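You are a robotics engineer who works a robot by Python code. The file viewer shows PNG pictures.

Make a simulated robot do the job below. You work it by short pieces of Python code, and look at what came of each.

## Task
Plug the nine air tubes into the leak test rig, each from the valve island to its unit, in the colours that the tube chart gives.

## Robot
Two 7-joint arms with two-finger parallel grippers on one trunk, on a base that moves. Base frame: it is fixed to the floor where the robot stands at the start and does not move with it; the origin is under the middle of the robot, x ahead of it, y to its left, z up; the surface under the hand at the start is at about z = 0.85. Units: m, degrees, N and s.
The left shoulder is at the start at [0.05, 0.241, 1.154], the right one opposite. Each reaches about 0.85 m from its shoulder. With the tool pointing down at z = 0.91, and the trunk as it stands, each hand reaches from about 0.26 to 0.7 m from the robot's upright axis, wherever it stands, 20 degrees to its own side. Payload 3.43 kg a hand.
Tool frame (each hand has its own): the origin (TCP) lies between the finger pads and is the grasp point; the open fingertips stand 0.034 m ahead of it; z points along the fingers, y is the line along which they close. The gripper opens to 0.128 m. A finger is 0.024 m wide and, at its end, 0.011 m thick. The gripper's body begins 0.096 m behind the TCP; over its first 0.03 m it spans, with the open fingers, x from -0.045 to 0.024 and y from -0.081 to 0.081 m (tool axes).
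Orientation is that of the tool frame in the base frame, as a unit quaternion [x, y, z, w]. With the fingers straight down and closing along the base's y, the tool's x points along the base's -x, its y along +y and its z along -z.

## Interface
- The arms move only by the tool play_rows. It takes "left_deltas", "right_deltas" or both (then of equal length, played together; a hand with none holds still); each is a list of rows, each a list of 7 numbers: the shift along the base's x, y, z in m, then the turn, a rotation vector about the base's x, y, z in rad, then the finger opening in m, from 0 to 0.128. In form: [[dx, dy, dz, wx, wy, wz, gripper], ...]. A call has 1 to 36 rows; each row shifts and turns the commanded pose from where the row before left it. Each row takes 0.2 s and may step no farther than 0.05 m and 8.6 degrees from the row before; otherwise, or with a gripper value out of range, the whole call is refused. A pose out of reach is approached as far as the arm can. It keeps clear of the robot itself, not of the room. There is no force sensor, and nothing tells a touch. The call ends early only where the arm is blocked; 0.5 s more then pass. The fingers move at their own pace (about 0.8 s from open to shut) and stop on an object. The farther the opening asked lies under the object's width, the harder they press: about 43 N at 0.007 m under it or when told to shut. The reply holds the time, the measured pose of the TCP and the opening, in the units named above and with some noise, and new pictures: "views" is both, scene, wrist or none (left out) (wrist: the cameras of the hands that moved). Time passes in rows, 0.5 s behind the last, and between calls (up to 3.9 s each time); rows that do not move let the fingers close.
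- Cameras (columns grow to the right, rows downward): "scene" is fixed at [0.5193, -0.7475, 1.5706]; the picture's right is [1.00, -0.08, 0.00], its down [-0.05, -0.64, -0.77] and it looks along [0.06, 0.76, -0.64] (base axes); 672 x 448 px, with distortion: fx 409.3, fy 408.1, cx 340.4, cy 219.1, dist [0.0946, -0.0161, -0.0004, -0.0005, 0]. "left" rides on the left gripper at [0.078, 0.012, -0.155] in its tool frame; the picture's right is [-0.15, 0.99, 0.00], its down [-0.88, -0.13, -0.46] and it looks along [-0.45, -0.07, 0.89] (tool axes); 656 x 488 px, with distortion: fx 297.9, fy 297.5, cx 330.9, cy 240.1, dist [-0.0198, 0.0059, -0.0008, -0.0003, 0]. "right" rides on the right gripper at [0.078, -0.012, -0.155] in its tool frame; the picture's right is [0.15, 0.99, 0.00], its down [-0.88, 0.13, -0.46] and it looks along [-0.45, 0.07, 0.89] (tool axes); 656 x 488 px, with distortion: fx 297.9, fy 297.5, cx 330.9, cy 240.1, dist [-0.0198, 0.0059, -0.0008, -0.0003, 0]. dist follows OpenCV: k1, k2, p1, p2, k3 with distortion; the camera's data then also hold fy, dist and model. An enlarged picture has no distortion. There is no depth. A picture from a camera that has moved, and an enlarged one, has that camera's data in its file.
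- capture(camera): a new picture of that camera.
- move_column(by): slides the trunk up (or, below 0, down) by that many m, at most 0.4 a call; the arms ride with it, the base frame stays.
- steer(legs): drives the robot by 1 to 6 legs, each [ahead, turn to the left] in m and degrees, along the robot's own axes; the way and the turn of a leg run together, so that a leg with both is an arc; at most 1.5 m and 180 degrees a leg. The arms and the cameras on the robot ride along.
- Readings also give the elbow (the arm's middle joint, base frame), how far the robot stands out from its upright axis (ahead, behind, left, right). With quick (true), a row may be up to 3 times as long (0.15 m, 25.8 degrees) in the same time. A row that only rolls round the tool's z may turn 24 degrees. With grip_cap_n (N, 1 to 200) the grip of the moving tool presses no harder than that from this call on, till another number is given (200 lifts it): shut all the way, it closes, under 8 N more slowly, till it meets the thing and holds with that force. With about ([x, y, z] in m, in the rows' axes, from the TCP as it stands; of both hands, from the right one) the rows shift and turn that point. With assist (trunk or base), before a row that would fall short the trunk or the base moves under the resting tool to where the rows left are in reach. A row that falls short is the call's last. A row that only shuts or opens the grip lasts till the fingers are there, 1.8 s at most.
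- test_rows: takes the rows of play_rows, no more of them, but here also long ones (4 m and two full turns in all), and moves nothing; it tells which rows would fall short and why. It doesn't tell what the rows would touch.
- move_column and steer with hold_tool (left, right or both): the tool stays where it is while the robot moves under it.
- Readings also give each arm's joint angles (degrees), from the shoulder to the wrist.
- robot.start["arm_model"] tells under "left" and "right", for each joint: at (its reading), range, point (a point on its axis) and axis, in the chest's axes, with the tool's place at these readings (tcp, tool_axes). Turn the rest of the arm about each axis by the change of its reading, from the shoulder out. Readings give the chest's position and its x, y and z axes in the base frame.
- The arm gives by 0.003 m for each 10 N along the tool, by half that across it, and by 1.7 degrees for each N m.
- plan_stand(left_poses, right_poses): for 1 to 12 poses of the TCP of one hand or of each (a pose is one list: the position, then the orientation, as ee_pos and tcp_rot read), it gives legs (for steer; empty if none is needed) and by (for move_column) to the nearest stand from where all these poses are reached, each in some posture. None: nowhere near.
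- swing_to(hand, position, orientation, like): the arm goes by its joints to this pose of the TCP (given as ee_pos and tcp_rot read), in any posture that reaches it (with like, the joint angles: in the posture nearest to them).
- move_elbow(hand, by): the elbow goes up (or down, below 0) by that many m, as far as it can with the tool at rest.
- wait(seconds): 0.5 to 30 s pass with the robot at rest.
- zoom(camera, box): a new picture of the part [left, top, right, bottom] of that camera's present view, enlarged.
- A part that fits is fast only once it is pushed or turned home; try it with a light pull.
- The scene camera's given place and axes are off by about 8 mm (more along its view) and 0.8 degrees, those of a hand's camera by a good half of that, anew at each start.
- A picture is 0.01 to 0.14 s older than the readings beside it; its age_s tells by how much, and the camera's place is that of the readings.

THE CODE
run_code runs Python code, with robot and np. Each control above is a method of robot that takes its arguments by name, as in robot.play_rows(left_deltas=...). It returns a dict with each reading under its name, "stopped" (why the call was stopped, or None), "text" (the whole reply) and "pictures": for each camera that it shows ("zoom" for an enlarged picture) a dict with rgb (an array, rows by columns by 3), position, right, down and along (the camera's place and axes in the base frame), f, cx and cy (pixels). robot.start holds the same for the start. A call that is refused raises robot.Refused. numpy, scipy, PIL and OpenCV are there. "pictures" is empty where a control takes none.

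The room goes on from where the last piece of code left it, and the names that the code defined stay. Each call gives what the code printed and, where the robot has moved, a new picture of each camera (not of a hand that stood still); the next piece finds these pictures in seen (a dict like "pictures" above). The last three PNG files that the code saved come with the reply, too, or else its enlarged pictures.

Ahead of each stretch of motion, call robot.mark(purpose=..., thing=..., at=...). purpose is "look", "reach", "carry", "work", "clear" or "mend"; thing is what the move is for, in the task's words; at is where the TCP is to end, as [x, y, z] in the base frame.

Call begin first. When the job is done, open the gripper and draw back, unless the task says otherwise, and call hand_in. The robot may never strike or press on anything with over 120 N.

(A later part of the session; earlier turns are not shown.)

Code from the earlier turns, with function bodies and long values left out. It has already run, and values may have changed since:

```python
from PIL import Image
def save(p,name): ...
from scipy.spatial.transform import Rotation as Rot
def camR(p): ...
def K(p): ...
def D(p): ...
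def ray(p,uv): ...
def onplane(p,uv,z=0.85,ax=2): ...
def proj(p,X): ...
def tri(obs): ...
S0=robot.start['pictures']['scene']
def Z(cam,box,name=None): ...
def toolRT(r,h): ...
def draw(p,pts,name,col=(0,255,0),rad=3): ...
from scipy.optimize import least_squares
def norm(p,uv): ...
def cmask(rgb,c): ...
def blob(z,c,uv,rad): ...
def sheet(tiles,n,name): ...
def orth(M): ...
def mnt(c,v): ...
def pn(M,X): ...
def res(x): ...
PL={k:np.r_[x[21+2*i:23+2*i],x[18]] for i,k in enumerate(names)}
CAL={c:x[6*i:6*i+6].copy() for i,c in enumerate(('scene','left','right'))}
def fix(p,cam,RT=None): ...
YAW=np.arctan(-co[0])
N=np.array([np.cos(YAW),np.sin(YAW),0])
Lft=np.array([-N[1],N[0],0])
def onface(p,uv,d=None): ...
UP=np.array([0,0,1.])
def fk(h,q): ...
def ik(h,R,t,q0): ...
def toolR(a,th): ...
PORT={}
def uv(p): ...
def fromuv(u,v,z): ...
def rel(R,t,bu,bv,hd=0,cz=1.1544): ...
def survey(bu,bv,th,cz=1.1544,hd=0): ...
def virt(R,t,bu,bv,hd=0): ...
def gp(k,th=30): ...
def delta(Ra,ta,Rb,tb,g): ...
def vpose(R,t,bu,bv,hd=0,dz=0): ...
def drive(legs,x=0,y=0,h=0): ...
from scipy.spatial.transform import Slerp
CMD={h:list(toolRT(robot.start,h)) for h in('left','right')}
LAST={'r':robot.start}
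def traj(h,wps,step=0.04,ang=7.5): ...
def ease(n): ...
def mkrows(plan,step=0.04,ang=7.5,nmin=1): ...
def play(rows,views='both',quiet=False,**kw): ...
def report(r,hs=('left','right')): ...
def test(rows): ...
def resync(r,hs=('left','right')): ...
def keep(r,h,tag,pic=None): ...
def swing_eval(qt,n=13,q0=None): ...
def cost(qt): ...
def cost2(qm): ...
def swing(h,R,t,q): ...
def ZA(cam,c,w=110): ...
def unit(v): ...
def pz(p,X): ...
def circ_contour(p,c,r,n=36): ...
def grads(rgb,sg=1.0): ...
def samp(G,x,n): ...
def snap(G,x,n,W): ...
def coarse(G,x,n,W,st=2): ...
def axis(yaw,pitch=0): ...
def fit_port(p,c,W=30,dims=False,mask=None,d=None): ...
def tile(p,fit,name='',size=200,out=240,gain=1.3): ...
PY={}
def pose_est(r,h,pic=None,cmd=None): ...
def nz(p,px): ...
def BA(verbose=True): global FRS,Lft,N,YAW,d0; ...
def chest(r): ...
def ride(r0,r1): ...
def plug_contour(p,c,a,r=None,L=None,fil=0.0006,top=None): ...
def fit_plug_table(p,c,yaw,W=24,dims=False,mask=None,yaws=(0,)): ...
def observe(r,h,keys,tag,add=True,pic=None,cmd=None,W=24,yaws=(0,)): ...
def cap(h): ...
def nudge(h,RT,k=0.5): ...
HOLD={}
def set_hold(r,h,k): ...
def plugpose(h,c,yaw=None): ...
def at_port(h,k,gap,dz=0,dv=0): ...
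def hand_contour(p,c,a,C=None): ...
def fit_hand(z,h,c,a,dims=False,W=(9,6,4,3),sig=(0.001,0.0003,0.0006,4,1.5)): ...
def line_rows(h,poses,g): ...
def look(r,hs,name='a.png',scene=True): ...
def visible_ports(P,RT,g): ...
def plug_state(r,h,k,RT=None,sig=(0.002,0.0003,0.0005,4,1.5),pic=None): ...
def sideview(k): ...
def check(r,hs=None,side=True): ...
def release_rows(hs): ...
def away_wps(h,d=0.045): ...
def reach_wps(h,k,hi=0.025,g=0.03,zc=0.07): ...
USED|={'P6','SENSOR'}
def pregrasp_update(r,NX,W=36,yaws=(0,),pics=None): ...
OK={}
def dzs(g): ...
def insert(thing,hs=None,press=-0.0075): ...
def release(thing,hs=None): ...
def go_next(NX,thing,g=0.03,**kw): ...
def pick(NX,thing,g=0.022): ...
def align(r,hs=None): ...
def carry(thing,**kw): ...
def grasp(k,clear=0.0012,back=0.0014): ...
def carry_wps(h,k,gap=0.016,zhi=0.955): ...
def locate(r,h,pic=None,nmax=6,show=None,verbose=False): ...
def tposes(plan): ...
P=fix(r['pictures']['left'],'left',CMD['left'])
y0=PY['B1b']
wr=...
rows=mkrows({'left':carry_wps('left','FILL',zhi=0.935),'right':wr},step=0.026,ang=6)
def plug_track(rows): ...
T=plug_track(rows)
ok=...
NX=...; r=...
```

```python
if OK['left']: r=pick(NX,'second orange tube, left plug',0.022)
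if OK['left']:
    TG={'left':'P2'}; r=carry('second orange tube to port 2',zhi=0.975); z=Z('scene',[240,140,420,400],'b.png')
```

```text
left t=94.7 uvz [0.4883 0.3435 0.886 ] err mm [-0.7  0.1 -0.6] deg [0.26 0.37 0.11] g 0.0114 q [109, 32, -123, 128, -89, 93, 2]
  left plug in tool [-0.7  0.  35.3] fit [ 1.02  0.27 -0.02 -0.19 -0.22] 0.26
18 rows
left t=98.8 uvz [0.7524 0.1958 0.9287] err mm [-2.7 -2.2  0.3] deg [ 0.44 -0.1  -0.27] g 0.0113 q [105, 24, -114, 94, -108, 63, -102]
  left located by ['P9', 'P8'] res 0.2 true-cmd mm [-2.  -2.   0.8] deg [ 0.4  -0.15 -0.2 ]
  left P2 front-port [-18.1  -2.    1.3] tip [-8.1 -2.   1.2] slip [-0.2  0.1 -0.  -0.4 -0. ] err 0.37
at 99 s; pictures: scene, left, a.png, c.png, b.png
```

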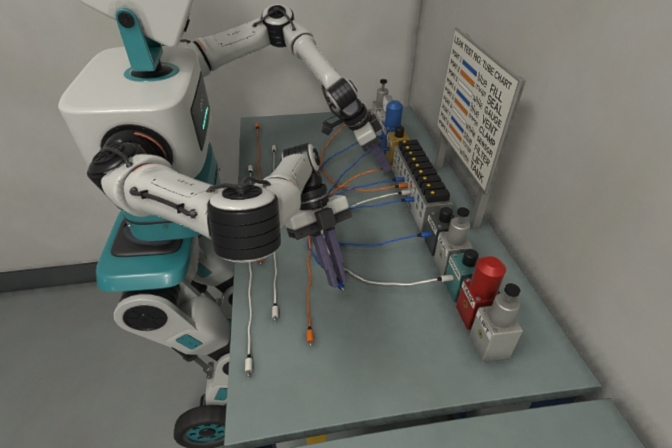

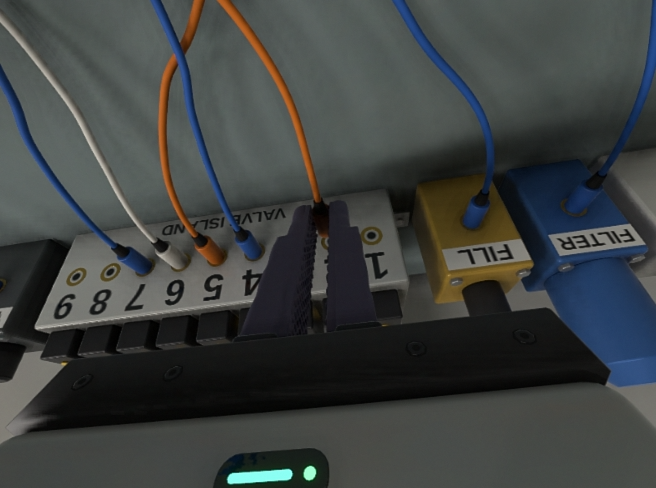

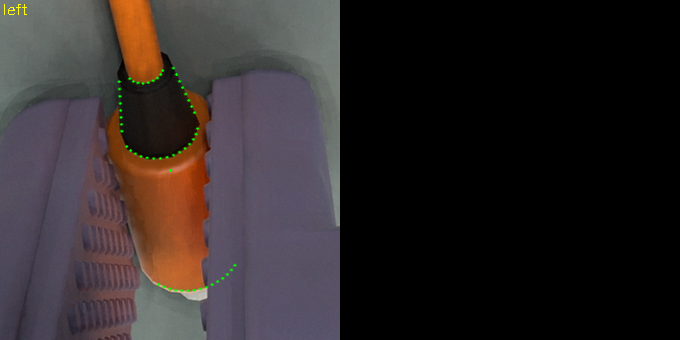

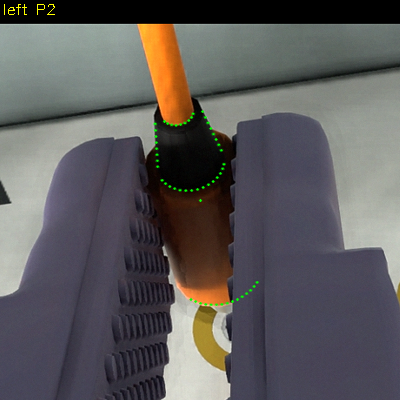

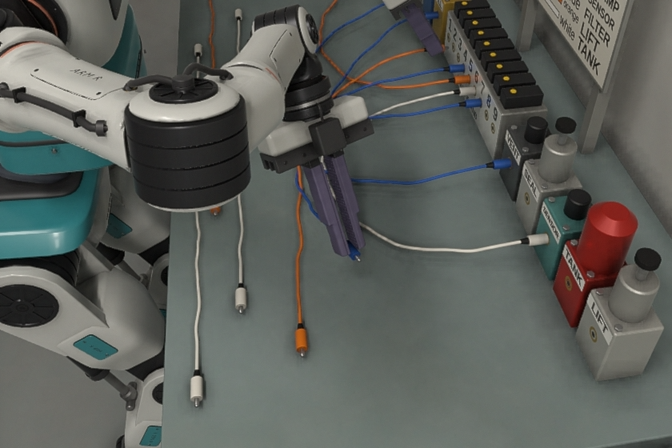

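```python
def visible_pts(P,RT,g,pts,mar):
    out=[]
    for k,X in pts.items():
        c=(X-P['position'])@camR(P).T
        if c[2]<0.05 or abs(c[0]/c[2])>1.02: continue
        u=proj(P,X)
        if not(20<u[0]<636 and 20<u[1]<292): continue
        d=RT[0].T@(X-P['position']); o=RT[0].T@(P['position']-RT[1]); ok=True
        for x in(0.012,0,-0.012):
            s=(x-o[0])/d[0]; q=o+s*d
            if 0<s<1 and q[2]<0.040 and abs(q[1])<g/2+mar: ok=False
        if ok: out.append(k)
    return out
def fit_seated(p,k):
    G=grads(p['rgb']); c0=PORT[k]-0.012*N+0.0002*UP; v=unit(c0-p['position']); e1=unit(np.cross(v,UP)); e2=np.cross(v,e1); top=v@N
    x,n,_=plug_contour(p,c0,N); dd,_=coarse(grads(p['rgb'],2.0),x,n,24); sc=np.linalg.norm(c0-p['position'])/p['f']
    c0=p['position']+ray(p,pz(p,c0)+dd)*np.linalg.norm(c0-p['position'])
    def pose(d): return c0+(d[0]*e1+d[1]*e2)*0.001,unit(N+np.radians(1.0)*(d[2]*Lft+d[3]*UP))
    d=np.zeros(4)
    for Wd in(6,4,3):
        x,n,_=plug_contour(p,*pose(d),top=top); e,w=snap(G,x,n,Wd)
        s=least_squares(lambda d:np.r_[np.sum((plug_contour(p,*pose(d),top=top)[0]-e)*n,1)*w,d[2:]],d,bounds=(-6,6),loss='cauchy',f_scale=0.8); d=s.x
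    c,a=pose(d); return dict(px=pz(p,c+0.012*a),x=plug_contour(p,c,a,top=top)[0],good=np.mean((np.abs(s.fun[:-2])<1.3)&(w>0.3)),c=c,a=a,tilt=d[2:])
def locate(r,h,pic=None,nmax=6,show=None,verbose=False):
    pic=pic if pic is not None else r['pictures'][h]; RT=pose_est(r,h,pic); P=fix(pic,h,RT); g=r[h+'_gripper_width']
    ks=visible_pts(P,RT,g,{k:PORT[k] for k in PORT if k not in USED},0.019); ks.sort(key=lambda k:PORT[k]@Lft)
    if len(ks)>nmax: ks=[ks[i] for i in np.round(np.linspace(0,len(ks)-1,nmax)).astype(int)]
    ob=[];tl=[]
    for k in ks:
        z=ZA(h,proj(P,PORT[k])); p=fix(z,h,RT); f=fit_port(p,PORT[k],24); tl.append(tile(p,f,k,220,200))
        x,n=f['x'],np.vstack([circ_contour(p,f['c'],f['ring'])[1],circ_contour(p,f['c'],f['hole'],24)[1]]); e,w=snap(grads(z['rgb']),x,n,3)
        if f['err']<0.9 and np.mean((w>0.3)&(np.linalg.norm(e-x,axis=1)<1.6))>0.6: ob.append((k,PORT[k],nz(z,f['px']),0.0005))
    if len(ob)<5:
        ks=visible_pts(P,RT,g,{k:PORT[k]-0.012*N for k in USED},0.026); ks.sort(key=lambda k:PORT[k]@Lft)
        if len(ks)>6: ks=[ks[i] for i in np.round(np.linspace(0,len(ks)-1,6)).astype(int)]
        for k in ks:
            z=ZA(h,proj(P,PORT[k]-0.012*N)); p=fix(z,h,RT); f=fit_seated(p,k); tl.append(tile(p,f,k+' %.2f'%f['good'],360,200))
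            if f['good']>0.7: ob.append((k+'*',PORT[k]+0.0002*UP,nz(z,f['px']),0.0013))
    if show and tl: sheet(tl,6,show)
    M=mnt(h,CAL[h])
    def pose(d): return Rot.from_rotvec(d[:3]*np.radians(0.15)).as_matrix()@RT[0],RT[1]+d[3:]*0.0008
    def rs(d):
        R,t=pose(d); return np.concatenate([(pn(M,R.T@(X-t))-n)/sg for k,X,n,sg in ob]+[d])
    s=least_squares(rs,np.zeros(6),loss='soft_l1',f_scale=1.0); R,t=pose(s.x)
    print(' ',h,'by',' '.join(o[0] for o in ob),'| res %.1f'%(np.abs(s.fun[:-6]).max() if ob else 0),'true-cmd mm',(uv(t-CMD[h][1])*1000).round(1),'deg',np.degrees(Rot.from_matrix(R@CMD[h][0].T).as_rotvec()).round(2))
    if verbose: print(s.fun[:-6].reshape(-1,2).round(1).tolist())
    return R,t
RT=locate(r,'left',show='a.png',verbose=True); nudge('left',RT,1.0); f=plug_state(r,'left','P2',RT)
```

```text
left by P9 P8 P1 P7* P6* P5* P4* FILL* FILTER* | res 5.5 true-cmd mm [ 0.1 -0.1  0.1] deg [ 0.04  0.   -0.  ]
[[0.1, 0.0], [0.4, 0.2], [0.4, 0.1], [-0.5, 0.4], [-0.9, 0.2], [-5.5, -5.5], [0.1, -0.2], [0.0, -0.2], [-0.2, 0.3]]
  left P2 front-port [-18.   -2.    1.4] tip [-8.  -2.   1.3] slip [-0.   0.2  0.  -0.4  0.1] err 0.43
at 99 s; pictures: a.png
```

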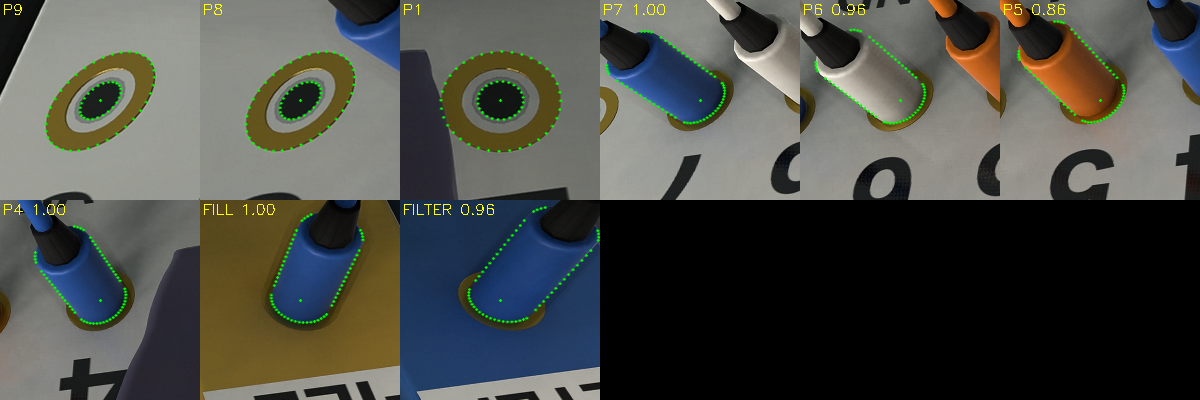

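```python
_ls=least_squares
def fit_seated(p,k):
    G=grads(p['rgb']); c0=PORT[k]-0.012*N+0.0002*UP; v=unit(c0-p['position']); e1=unit(np.cross(v,UP)); e2=np.cross(v,e1); top=v@N
    x,n,lab=plug_contour(p,c0,N); G2=grads(p['rgb'],2.0); best=None
    dd,_=coarse(G2,x,n,22)
    c0=p['position']+ray(p,pz(p,c0)+dd)*np.linalg.norm(c0-p['position']); ax=unit(pz(p,c0+0.001*N)-pz(p,c0)); mm=np.linalg.norm(pz(p,c0+0.001*N)-pz(p,c0))
    for sh in(0,-0.0025):
        def pose(d): return c0+sh*N+(d[0]*e1+d[1]*e2)*0.001,unit(N+np.radians(1.0)*(d[2]*Lft+d[3]*UP))
        d=np.zeros(4)
        for Wd in(6,4,3):
            x,n,_=plug_contour(p,*pose(d),top=top); e,w=snap(G,x,n,Wd)
            s=least_squares(lambda d:np.r_[np.sum((plug_contour(p,*pose(d),top=top)[0]-e)*n,1)*w,d[2:]],d,bounds=(-6,6),loss='cauchy',f_scale=0.8); d=s.x
        c,a=pose(d); f=dict(px=pz(p,c+0.012*a),x=plug_contour(p,c,a,top=top)[0],good=np.mean((np.abs(s.fun[:-2])<1.3)&(w>0.3)),c=c,a=a,tilt=d[2:])
        if best is None or f['good']>best['good']: best=f
        if f['good']>0.93: break
    return best
r,ok=insert('orange tube plug into port 2',['left'])
```

```text
left by P9 P8 P1 P7* P6* P5* P4* FILL* FILTER* | res 0.9 true-cmd mm [-2.2 -0.   0.4] deg [-0.27  0.41  0.04]
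  left P2 front-port [-6.4 -0.2  0.3] tip [ 3.6 -0.3  0.3] slip [ 0.   0.2 -0.   0.1 -0.2] err 0.49
  left by P9 P8 P1 P7* P6* P5* P4* FILL* FILTER* | res 0.9 true-cmd mm [-7.1 -0.2  1.6] deg [-0.19  0.98  0.06]
  left P2 front-port [-0.2 -0.2  0.2] tip [ 9.8 -0.2  0.2] slip [-0.1  0.1  0.   1.  -0.1] err 0.42
  left by P9 P8 P1 P7* P6* P5* P4* FILL* FILTER* | res 0.7 true-cmd mm [ 3.1  0.  -0.7] deg [-0.3  -0.04 -0.04]
  left P2 front-port [-0.1 -0.2  0.2] tip [ 9.9 -0.2  0.5] slip [-0.   0.2 -0.   1.3 -0.2] err 0.36
HOLDS
at 102 s; pictures: scene, left, a.png
```

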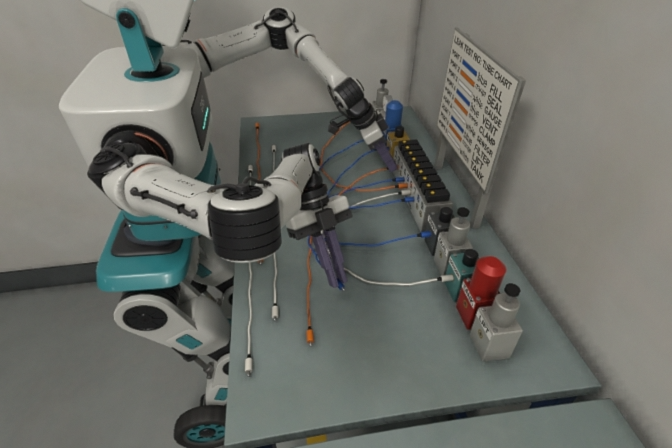

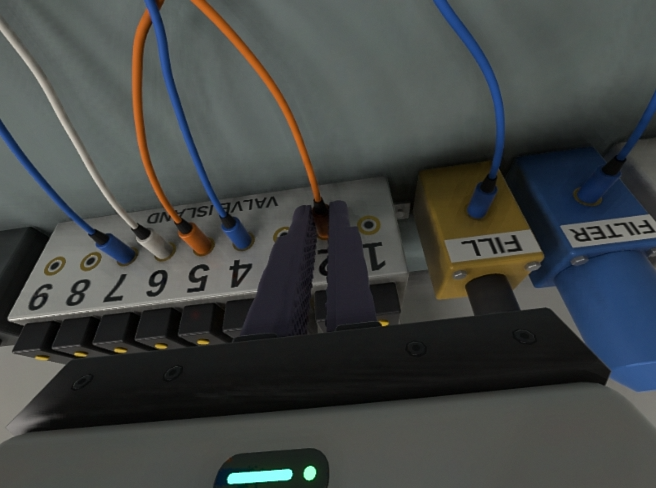

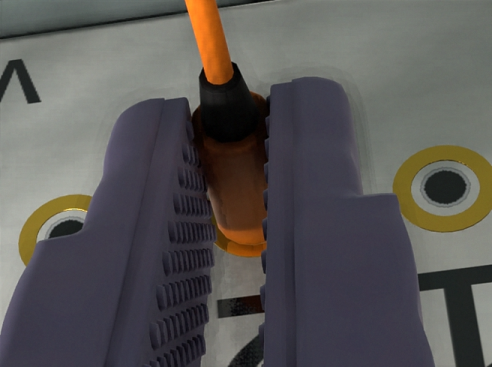

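```python
r=release('orange tube plug',['left'])
Rg,tg=grasp('W2a'); tpark=tg+0.10*UP+0.05*N+0.05*Lft
R0,t0=CMD['left']; SL=Slerp([0,1],Rot.from_matrix(np.array([R0,Rg])))
rows=mkrows({'left':away_wps('left')+[(SL(0.4).as_matrix(),t0+(tpark-t0)*0.45+0.035*UP,0.026),(Rg,tpark,0.026)]},step=0.04,ang=7.5)
if test(rows):
    robot.mark(purpose='clear',thing='left hand away from the valve island',at=tpark.tolist())
    r=play(rows); z=Z('scene',[240,140,420,400],'b.png')
    r0=r; robot.mark(purpose='carry',thing='third blue tube to port 1',at=at_port('right','P1',0.016)[1].tolist())
    r=robot.steer(legs=[[0.03,1.5]]); ride(r0,r); report(r); print(r['stopped'],uv(np.array(r['chest position'])),r['robot x, y, heading'])
    for h in CMD: nudge(h,pose_est(r,h,cap(h)),0.6)
    Rp=[at_port('right','P4',0.10,dz=0.09),at_port('right','P2',0.04,dz=0.06),at_port('right','P1',0.03,dz=0.037),at_port('right','P1',0.016),at_port('right','P1',-0.008)]
    print(tposes({'right':Rp}))
```

```text
left by P9 P8 P1 P7* P6* P5* P4* FILL* FILTER* | res 0.7 true-cmd mm [ 3.1  0.  -0.7] deg [-0.3  -0.04 -0.03]
  left P2 front-port [-0.1 -0.2  0.2] tip [ 9.8 -0.2  0.5] slip [-0.   0.2 -0.   1.3 -0.1] err 0.33
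left t=102.7 uvz [0.7716 0.1992 0.9293] err mm [0.5 1.3 1. ] deg [-0.35  0.09 -0.  ] g 0.0192 q [104, 23, -113, 90, -107, 61, -106]
left t=105.9 uvz [0.4953 0.4648 0.9859] err mm [ 0.1  2.1 -0.7] deg [-0.33 -0.33 -0.13] g 0.0261 q [127, 63, -122, 134, -90, 107, -27]
left t=107.0 uvz [0.5157 0.4725 0.986 ] err mm [-0.3  1.5 -1.5] deg [-0.33 -0.13 -0.07] g 0.0261 q [126, 63, -122, 134, -90, 107, -27]
right t=107.0 uvz [ 0.5887 -0.1856  0.9244] err mm [-2.4  2.6 -1. ] deg [ 0.12 -0.04  0.14] g 0.011 q [109, 49, -116, 129, -106, 97, -37]
None [0.1919 0.1055 1.1516] [0.1867, 0.1194, 4.6]
every row is in reach
at 107 s; pictures: scene, right, left, b.png
```

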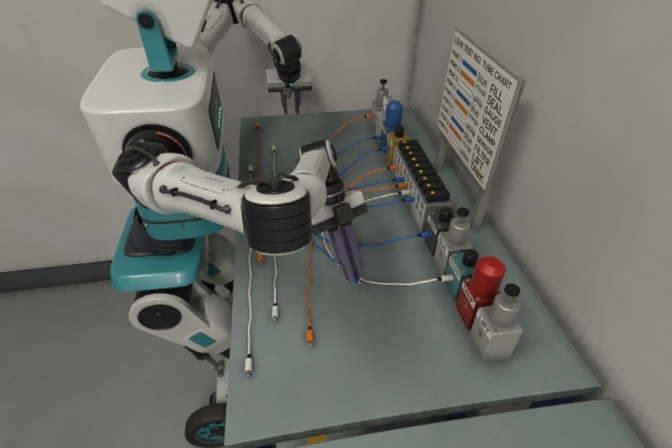

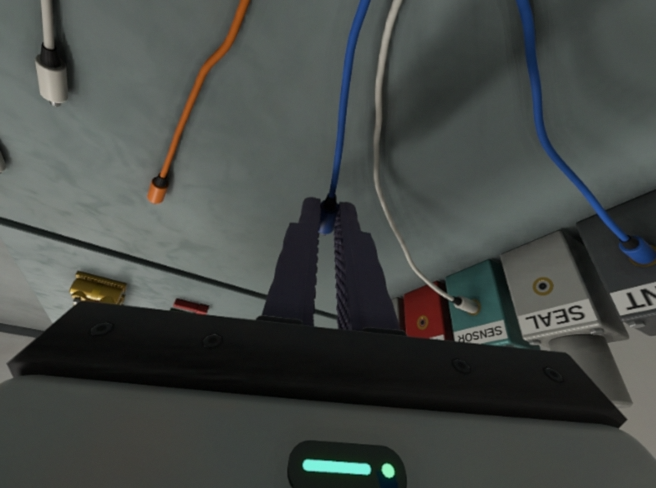

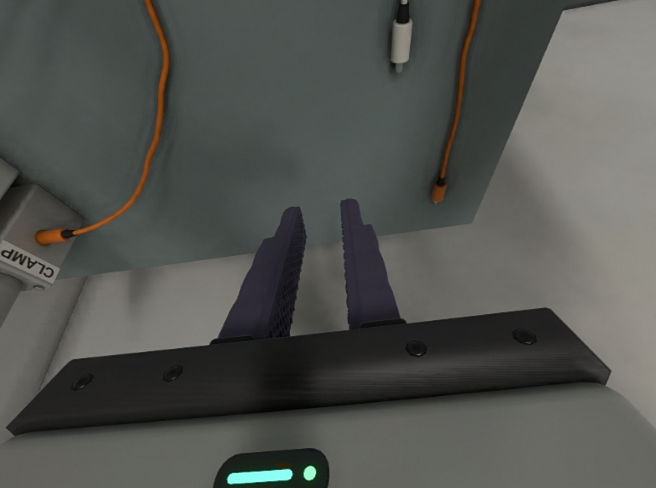

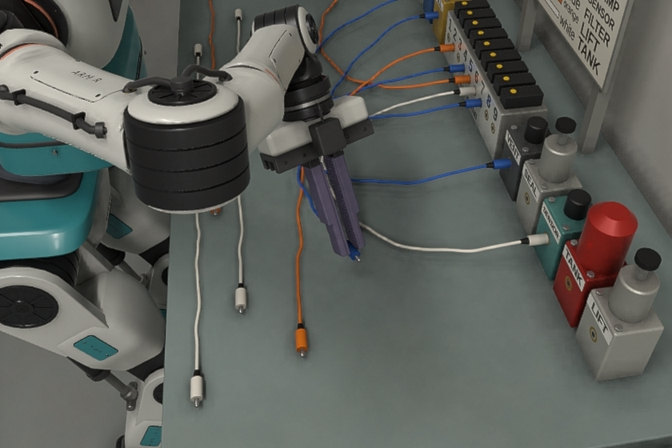

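```python
a=CMD['right'][0]@HOLD['right']['a']; PY['B1b']=np.arctan2(a[1],a[0])
TG={'right':'P1'}; h='right'; y0=PY['B1b']; c0=uv(CMD[h][1]+CMD[h][0]@HOLD[h]['c']); print(c0,np.degrees(y0))
wp=[(*plugpose(h,fromuv(u,v,z),y0+(YAW-y0)*s),0.0) for u,v,z,s in((0.61,-0.16,0.94,0.15),(0.68,0.0,1.02,0.6),(0.74,0.17,1.0,0.95),(0.76,0.229,0.94,1.0))]+[(*at_port(h,'P1',0.016,dz=0.0004),0.0)]
rows=mkrows({h:wp},step=0.028,ang=6); print(len(rows[h]))
if test(rows):
    robot.mark(purpose='carry',thing='third blue tube to port 1',at=wp[-1][1].tolist())
    r=play(rows); align(r); z=Z('scene',[240,140,420,400],'b.png')
```

```text
[ 0.5979 -0.2038  0.8954] -60.70391810470079
21
right t=111.5 uvz [0.7556 0.2298 0.9278] err mm [-0.5  0.7 -0.3] deg [ 0.08 -0.03 -0.25] g 0.011 q [98, -12, -105, 65, -106, 72, -97]
  right by P3 GAUGE P7* P6* P5* P4* FILL* FILTER* | res 0.7 true-cmd mm [-0.3  0.8 -0.7] deg [ 0.03  0.02 -0.16]
  right P1 front-port [-16.7   0.7  -0. ] tip [-6.7  0.7  0.1] slip [-0.4  0.   0.1  0.7 -0.1] err 0.47
at 112 s; pictures: scene, right, c.png, b.png
```

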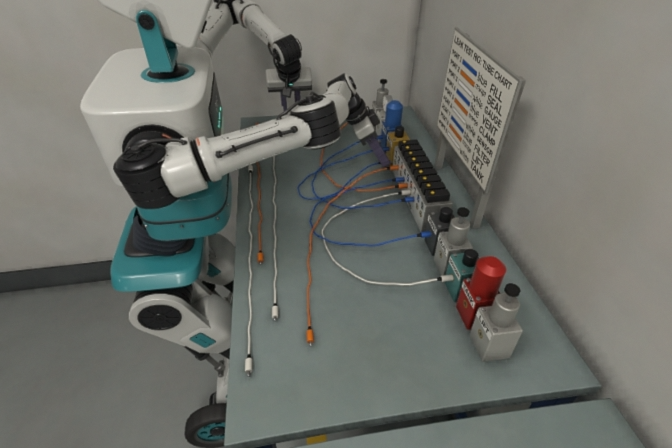

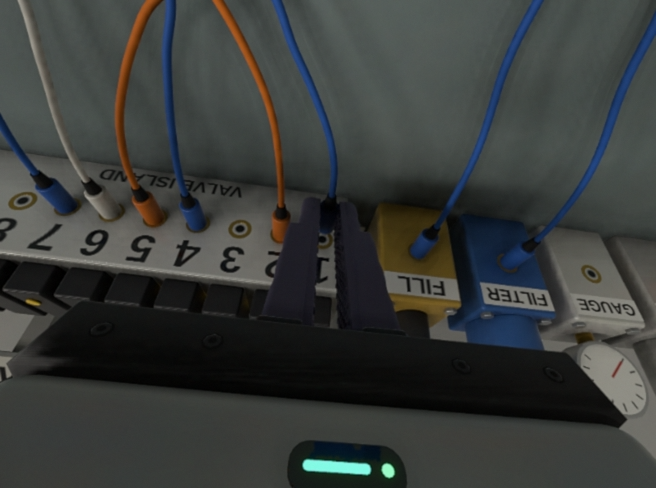

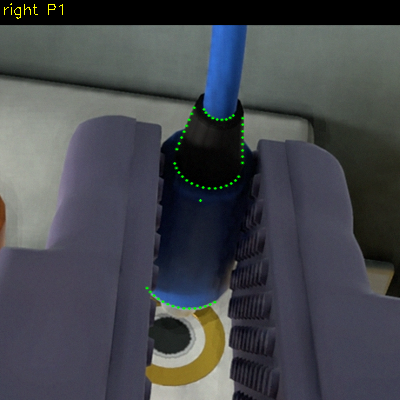

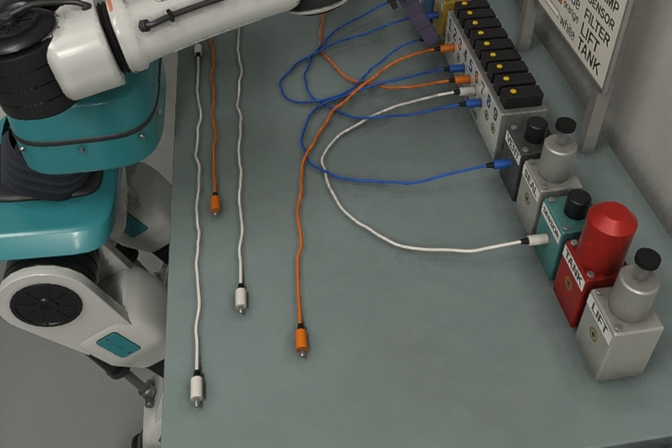

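```python
if OK['right']: r,ok=insert('blue tube plug into port 1',['right'])
def scene_update(keys,W=50,yaws=(-10,0,10)):
    S=fix(S0,'scene'); tl=[]
    for k in keys:
        z=ZA('scene',proj(S,PL[k]),112); p=fix(z,'scene'); f=fit_plug_table(p,PL[k],PY[k],W,yaws=yaws); tl.append(tile(p,f,k,140))
        print(k,uv(f['c']),'moved',(uv(f['c']-PL[k])*1000).round(1),'yaw %.1f (%.1f) good %.2f'%(np.degrees(f['yaw']),np.degrees(f['yaw']-PY[k]),f['good']))
        if f['good']>0.8: PL[k]=f['c']; PY[k]=f['yaw']
    sheet(tl,len(tl),'b.png')
scene_update(['O2b','W2b','O1b','W1b'])
```

```text
right by P3 GAUGE P7* P6* P5* P4* FILL* FILTER* | res 0.5 true-cmd mm [-2.9  0.2  1.1] deg [ 0.05  0.11 -0.11]
  right P1 front-port [-7.2  0.1  0.4] tip [ 2.8  0.1 -0. ] slip [-0.3  0.2 -0.  -2.1  0.1] err 0.46
  right by P3 GAUGE P7* P6* P5* P4* FILL* FILTER* | res 0.6 true-cmd mm [-7.1  0.2  2. ] deg [-0.33  0.49  0.2 ]
  right P1 front-port [-0.3  0.1  0.4] tip [9.7 0.2 0.2] slip [-0.4  0.2 -0.  -0.6  0.2] err 0.47
  right by P3 GAUGE P7* P6* P5* P4* FILL* FILTER* | res 0.4 true-cmd mm [ 3.1  0.  -0.2] deg [-0.04 -0.4   0.23]
  right P1 front-port [-0.3  0.1  0.4] tip [9.7 0.2 0.5] slip [-0.4  0.2 -0.  -0.1  0.1] err 0.46
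HOLDS
O2b [ 0.4883 -0.3053  0.8565] moved [ 0.1 -1.9  0. ] yaw -88.4 (-2.5) good 1.00
W2b [ 0.4223 -0.2356  0.8565] moved [-0.   0.1  0. ] yaw -88.3 (-0.2) good 1.00
O1b [ 0.3941 -0.071   0.8565] moved [ 0.  -0.1  0. ] yaw -85.8 (0.3) good 1.00
W1b [ 0.3701 -0.3476  0.8565] moved [ 0. -0.  0.] yaw -86.6 (-0.3) good 1.00
at 115 s; pictures: scene, right, a.png, b.png
```

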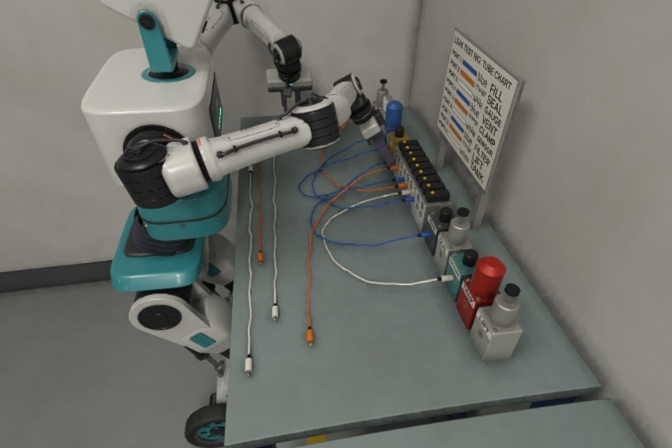

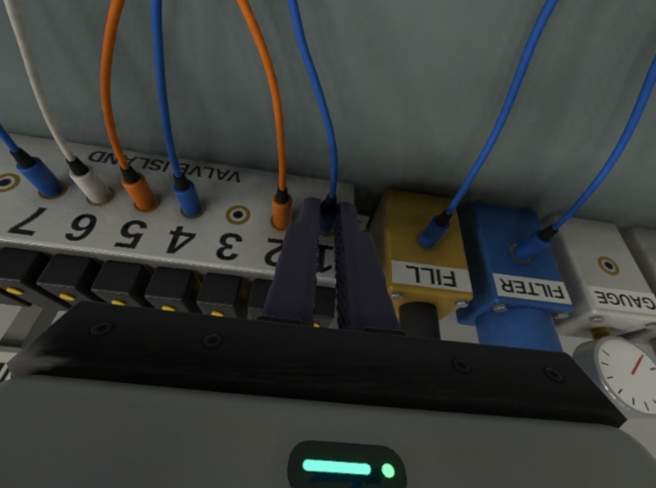

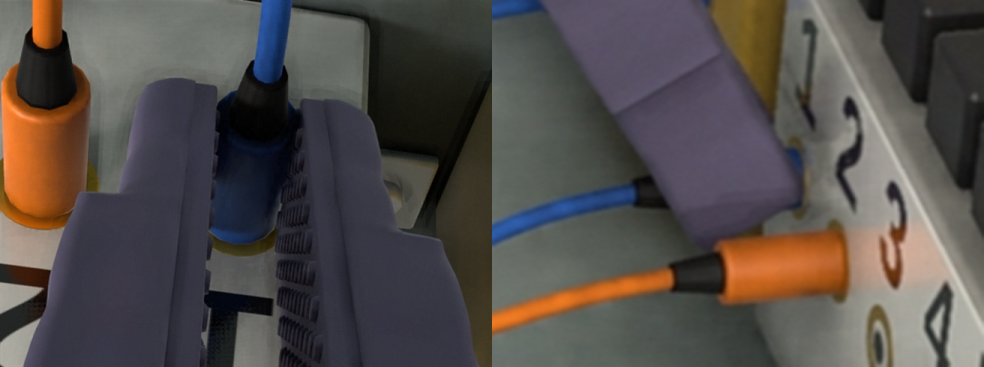

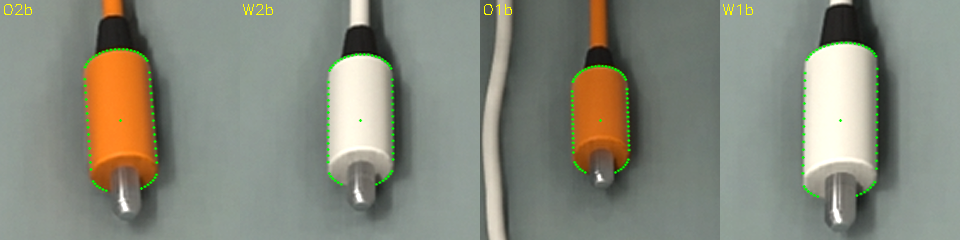

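```python
r=release('blue tube plug',['right'])
NX={'right':'O2b'}; r=go_next(NX,'second orange tube, right plug',g=0.026,zc=0.055)
```

```text
right by P3 GAUGE P7* P6* P5* P4* FILL* FILTER* | res 0.5 true-cmd mm [ 3.1  0.  -0.3] deg [-0.04 -0.42  0.24]
  right P1 front-port [-0.3  0.   0.4] tip [9.7 0.1 0.4] slip [-0.4  0.2 -0.  -0.1 -0.1] err 0.48
right t=115.4 uvz [0.7722 0.2277 0.928 ] err mm [-0.  -1.4  0.2] deg [0.03 0.22 0.34] g 0.0191 q [97, -13, -105, 60, -105, 71, -101]
20 rows
right t=119.9 uvz [ 0.4874 -0.286   0.9118] err mm [-1.7  0.9  0.2] deg [-0.26  0.13  0.49] g 0.0261 q [111, 73, -122, 139, -106, 106, -23]
  right by  | res 0.0 true-cmd mm [-0.8  0.4  0.4] deg [-0.24  0.12  0.47]
  right O2b moved mm [ 0.2 -0.8  0. ] yaw -88.5 (-0.1) r 6.40 L 24.1 good 0.96
at 120 s; pictures: scene, right, a.png
```

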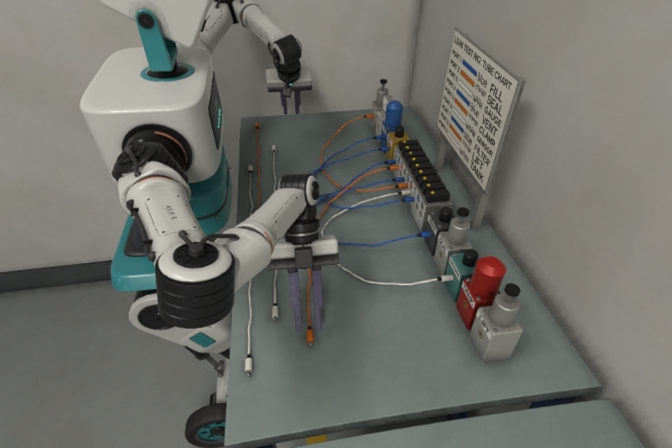

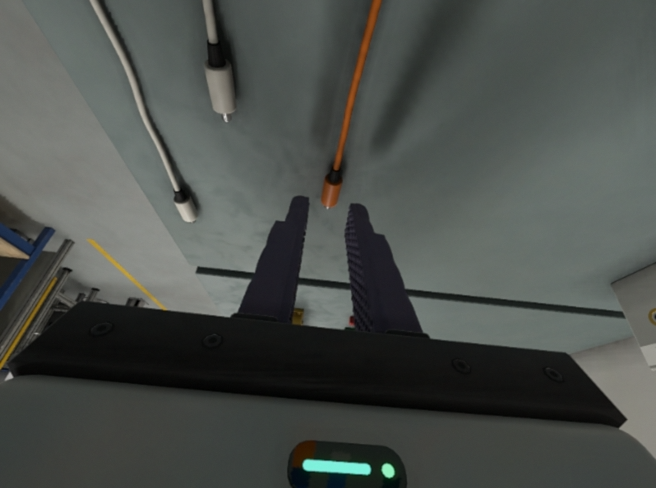

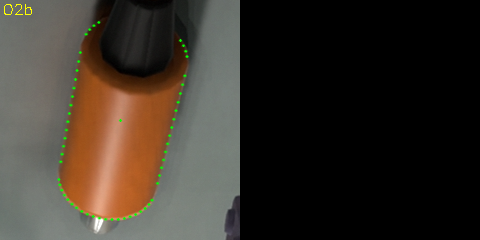

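```python
if OK['right']: r=pick(NX,'second orange tube, right plug',0.022)
if OK['right']:
    TG={'right':'SEAL'}; r=carry('second orange tube to SEAL',zhi=0.955)
    if r and OK['right']: r,ok=insert('orange tube plug into SEAL',['right'])
```

```text
right t=121.8 uvz [ 0.4888 -0.2884  0.8857] err mm [-0.5 -0.7 -0.9] deg [ 0.25  0.24 -0.27] g 0.0115 q [109, 72, -126, 137, -110, 102, -22]
  right plug in tool [-0.8  0.  34.7] fit [-1.73  0.13 -0.18  0.75 -0.01] 0.55
19 rows
right t=126.0 uvz [ 0.7584 -0.166   0.9266] err mm [ 0.2 -0.7 -1.3] deg [-0.22 -0.03 -0.45] g 0.0111 q [108, 54, -116, 106, -110, 59, -119]
  right by LIFT TANK P9 P8 SENSOR* VENT* P7* P6* | res 0.6 true-cmd mm [ 1.7 -0.1 -0.5] deg [-0.15 -0.06 -0.35]
  right SEAL front-port [-14.6  -0.4  -0. ] tip [-4.6 -0.5  0. ] slip [-0.3  0.  -0.   0.1 -0.1] err 0.52
  right by TANK P9 P8 SENSOR* VENT* P7* P6* | res 0.7 true-cmd mm [-2.7 -0.   0.8] deg [0.45 0.67 0.15]
  right SEAL front-port [-7.3  0.1  0.5] tip [2.7 0.1 0.3] slip [-0.3  0.1 -0.1 -0.2 -0.3] err 0.50
  right by TANK P9 P8 SENSOR* VENT* P7* | res 0.6 true-cmd mm [-7.2  0.   2.2] deg [0.13 1.08 0.1 ]
  right SEAL front-port [-0.6  0.1  0.5] tip [9.4 0.1 0.4] slip [-0.3  0.2 -0.   0.1 -0. ] err 0.50
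  right by TANK P9 P8 SENSOR* VENT* P7* | res 0.6 true-cmd mm [ 2.8 -0.1 -0.1] deg [ 0.27 -0.16  0.11]
  right SEAL front-port [-0.6  0.3  0.6] tip [9.4 0.4 0.6] slip [-0.3  0.2  0.1  0.3  0.3] err 0.54
HOLDS
at 129 s; pictures: scene, right, c.png, a.png
```

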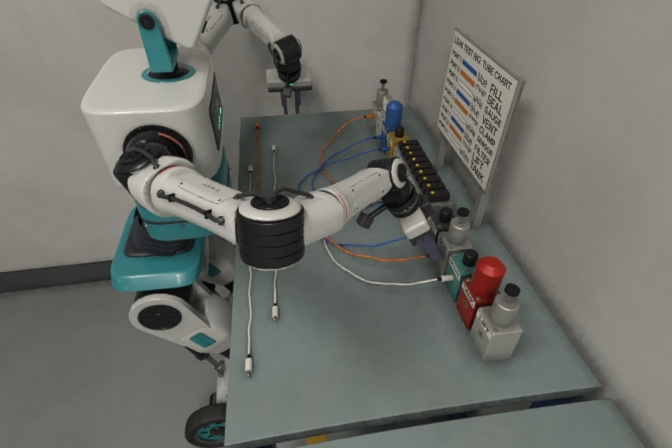

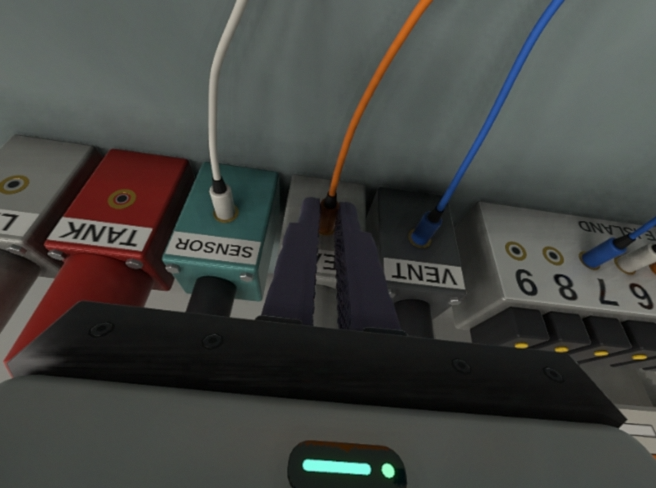

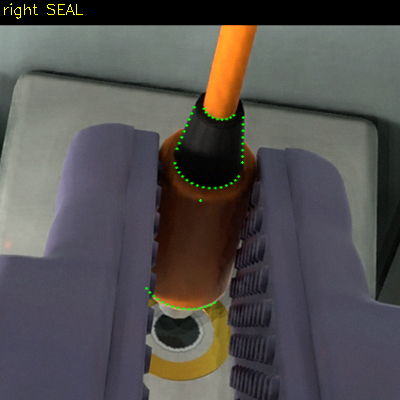

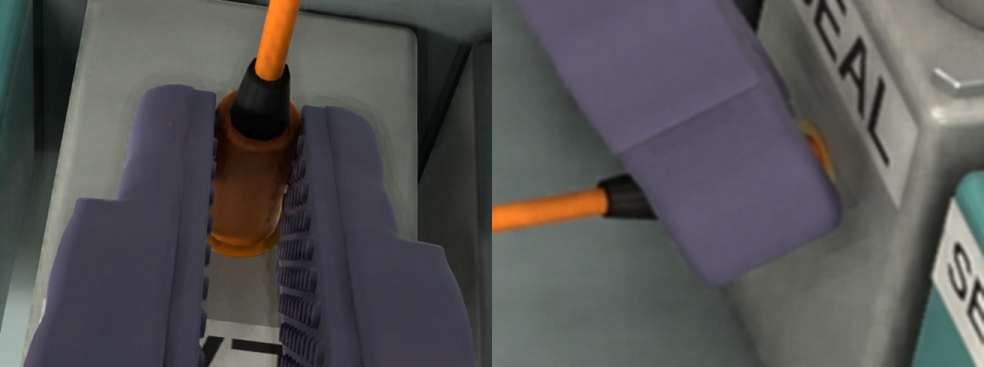

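```python
r=release('orange tube plug',['right'])
def vtest(plan,db):
    fw=chest(LAST['r'])[0][:,0]
    return tposes({h:[(R,t-db*fw) for R,t in ps] for h,ps in plan.items()})
def up(p,dz): return p[0],p[1]+dz*UP
for db in(-0.05,-0.06,-0.07):
    Lp=[up(grasp('W2a'),0.07),up(grasp('W2a'),0.05),grasp('W2a'),up(grasp('W2a'),0.04),at_port('left','GAUGE',0.03,dz=0.04),at_port('left','GAUGE',-0.008),at_port('left','GAUGE',0.03,dz=0.04),up(grasp('O1a'),0.05),grasp('O1a')]
    Rp=[up(at_port('right','SEAL',0.1),0.05),up(grasp('W2b'),0.05),grasp('W2b'),up(grasp('W2b'),0.04),at_port('right','P3',0.03,dz=0.04),at_port('right','P3',-0.008),at_port('right','P3',0.03,dz=0.04),up(grasp('O1b'),0.05),grasp('O1b')]
    print(db,vtest({'left':Lp,'right':Rp},db))
```

```text
right by TANK P9 P8 SENSOR* VENT* P7* | res 0.6 true-cmd mm [ 2.8 -0.1 -0.1] deg [ 0.26 -0.16  0.11]
  right SEAL front-port [-0.7  0.1  0.5] tip [9.3 0.1 0.6] slip [-0.3  0.2  0.   0.2 -0.1] err 0.74
right t=129.5 uvz [ 0.7714 -0.1665  0.9285] err mm [-2.5 -1.3  0.5] deg [0.42 0.32 0.2 ] g 0.0186 q [107, 53, -116, 103, -108, 58, -123]
-0.05 every row is in reach
-0.06 every row is in reach
-0.07 every row is in reach
at 129 s; pictures: scene, right, 806_zoom.png, 807_zoom.png, 808_zoom.png
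```

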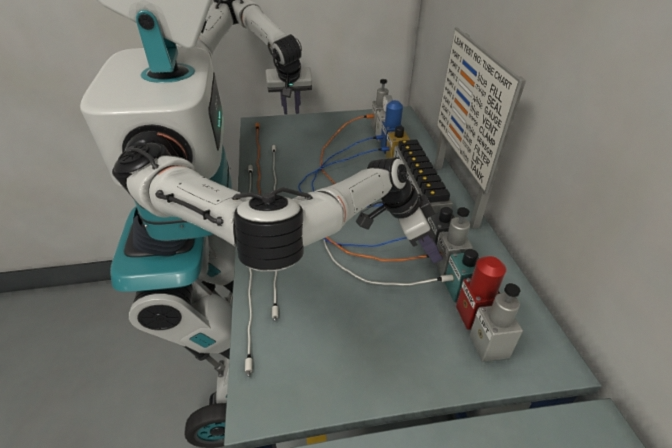

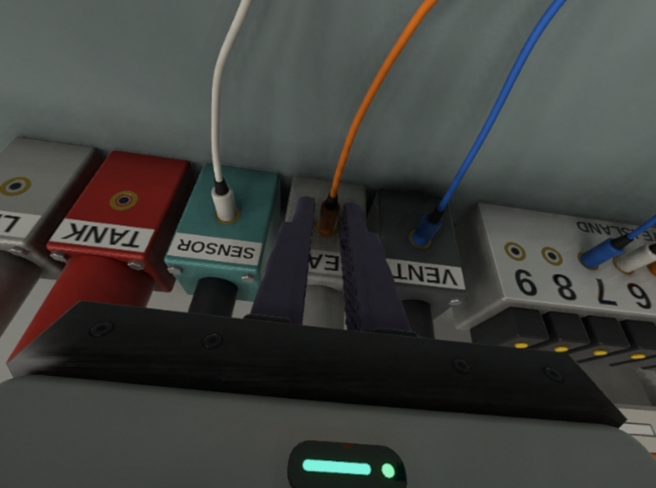

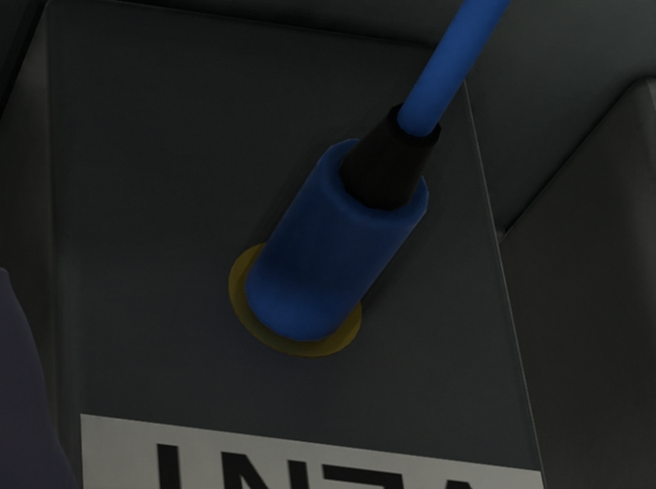

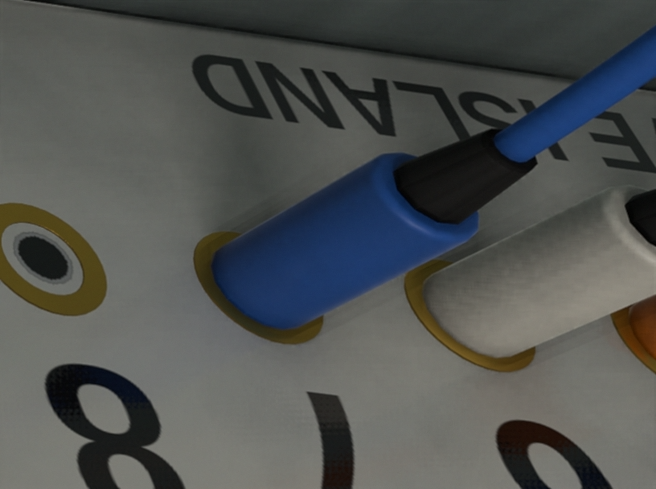

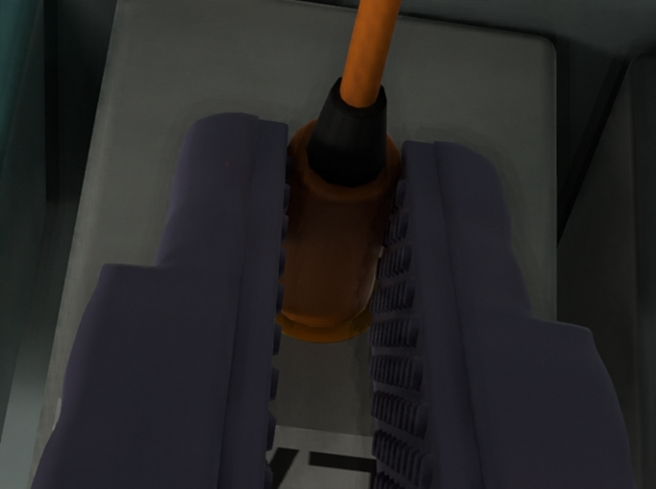

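```python
def vtest(plan,db,turn=0):
    Rc,tc=chest(LAST['r']); Rz=Rot.from_euler('z',np.radians(turn)).as_matrix(); tn=tc+db*Rot.from_euler('z',np.radians(turn/2)).as_matrix()@Rc[:,0]
    return tposes({h:[(Rz.T@R,Rz.T@(t-tn)+tc) for R,t in ps] for h,ps in plan.items()})
for db,tn in((-0.04,0),(-0.045,-1.5),(-0.05,-2.5),(-0.055,-3.5),(-0.055,-2)):
    Lp=[up(grasp('W2a'),0.07),up(grasp('W2a'),0.05),grasp('W2a'),up(grasp('W2a'),0.04),at_port('left','GAUGE',0.03,dz=0.04),at_port('left','GAUGE',-0.01),at_port('left','GAUGE',0.03,dz=0.04),up(grasp('O1a'),0.05),grasp('O1a'),up(grasp('O1a'),0.04),at_port('left','P8',0.03,dz=0.04),at_port('left','P8',-0.01)]
    Rp=[up(at_port('right','SEAL',0.1),0.05),up(grasp('W2b'),0.05),grasp('W2b'),up(grasp('W2b'),0.04),at_port('right','P3',0.03,dz=0.04),at_port('right','P3',-0.01),at_port('right','P3',0.03,dz=0.04),up(grasp('O1b'),0.05),grasp('O1b'),up(grasp('O1b'),0.04),at_port('right','LIFT',0.03,dz=0.04),at_port('right','LIFT',-0.01)]
    print(db,tn,vtest({'left':Lp,'right':Rp},db,tn)[:420])
```

```text
-0.04 0 left hand would fall short: row 11 (row 11: joint 4 at its end (1 is at the shoulder); short by 0.666 m and 90.0 degrees; another posture of the arm reaches the last pose; with assist the robot looks for a place from which the rows are in reach)
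right hand would fall short: row 2 (row 2: joint 4 at its end (1 is at the shoulder); short by 0.009 m and 3.0 degrees; another posture of the arm reaches the last pose; with
-0.045 -1.5 left hand would fall short: row 10, 11 (row 10: joint 4 at its end (1 is at the shoulder); short by 0.01 m and 0.0 degrees; another posture of the arm reaches the last pose; with assist the robot looks for a place from which the rows are in reach)
-0.05 -2.5 left hand would fall short: row 11 (row 11: joint 4 at its end (1 is at the shoulder); short by 0.666 m and 90.0 degrees; another posture of the arm reaches the last pose; with assist the robot looks for a place from which the rows are in reach)
-0.055 -3.5 left hand would fall short: row 11 (row 11: joint 4 at its end (1 is at the shoulder); short by 0.666 m and 90.0 degrees; another posture of the arm reaches the last pose; with assist the robot looks for a place from which the rows are in reach)
-0.055 -2 every row is in reach
at 129 s; pictures: scene
```

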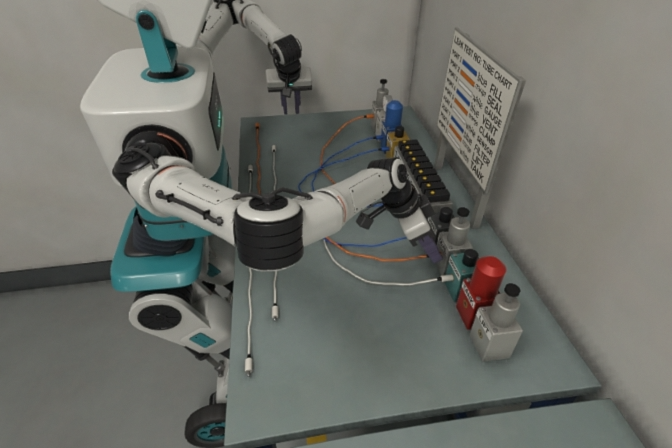

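```python
Rg,tg=grasp('W2b'); R0,t0=CMD['right']; SL=Slerp([0,1],Rot.from_matrix(np.array([R0,Rg]))); tp=tg+0.075*UP+0.10*N
rows=mkrows({'right':away_wps('right')+[(SL(0.35).as_matrix(),t0+(tp-t0)*0.45+0.04*UP,0.026),(Rg,tp,0.026)]},step=0.04,ang=7.5)
def roll(legs):
    r0=LAST['r']; r=robot.steer(legs=legs); ride(r0,r); print(r['stopped'],'chest',uv(np.array(r['chest position'])),r['robot x, y, heading'])
    for h in CMD: nudge(h,pose_est(r,h,cap(h)),0.6)
    return r
def approach(NX,thing,g=0.026):
    rows=mkrows({h:[(grasp(k)[0],grasp(k)[1]+0.025*UP,g)] for h,k in NX.items()},step=0.03,ang=7)
    if test(rows):
        robot.mark(purpose='reach',thing=thing,at=grasp(next(iter(NX.values())))[1].tolist())
        r=play(rows); pregrasp_update(r,NX,W=48,yaws=(-8,0,8)); return r
    print('NOT RUN')
if test(rows):
    robot.mark(purpose='reach',thing='second white tube, both plugs',at=tg.tolist())
    r=play(rows,views='none'); r=roll([[-0.055,-2.0]])
    NX={'left':'W2a','right':'W2b'}; r=approach(NX,'second white tube, both plugs')
```

```text
right t=132.8 uvz [ 0.5193 -0.2189  0.9628] err mm [-3.7 -1.7  1.2] deg [ 0.34 -0.22 -0.  ] g 0.0265 q [116, 55, -116, 133, -89, 106, -14]
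None chest [0.1313 0.1046 1.1524] [0.1264, 0.1151, 2.6]
left t=135.7 uvz [0.448  0.4131 0.9116] err mm [ 2.8  0.3 -0. ] deg [-0.26 -0.1  -0.06] g 0.0261 q [114, 51, -125, 137, -96, 98, -8]
right t=135.7 uvz [ 0.4259 -0.2186  0.9111] err mm [ 2.9 -1.5 -0.5] deg [-0.    0.15  0.15] g 0.0265 q [108, 53, -119, 138, -96, 102, -6]
  left by  | res 0.0 true-cmd mm [2.6 0.3 0. ] deg [-0.18 -0.08 -0.13]
  left W2a moved mm [0.8 0.8 0. ] yaw 91.8 (-0.2) r 6.49 L 24.1 good 0.98
  right by  | res 0.0 true-cmd mm [ 3.2 -1.8  0. ] deg [-0.04  0.13  0.17]
  right W2b moved mm [-0.  -1.9  0. ] yaw -88.1 (0.2) r 6.54 L 24.1 good 0.96
at 136 s; pictures: scene, right, left, a.png
```

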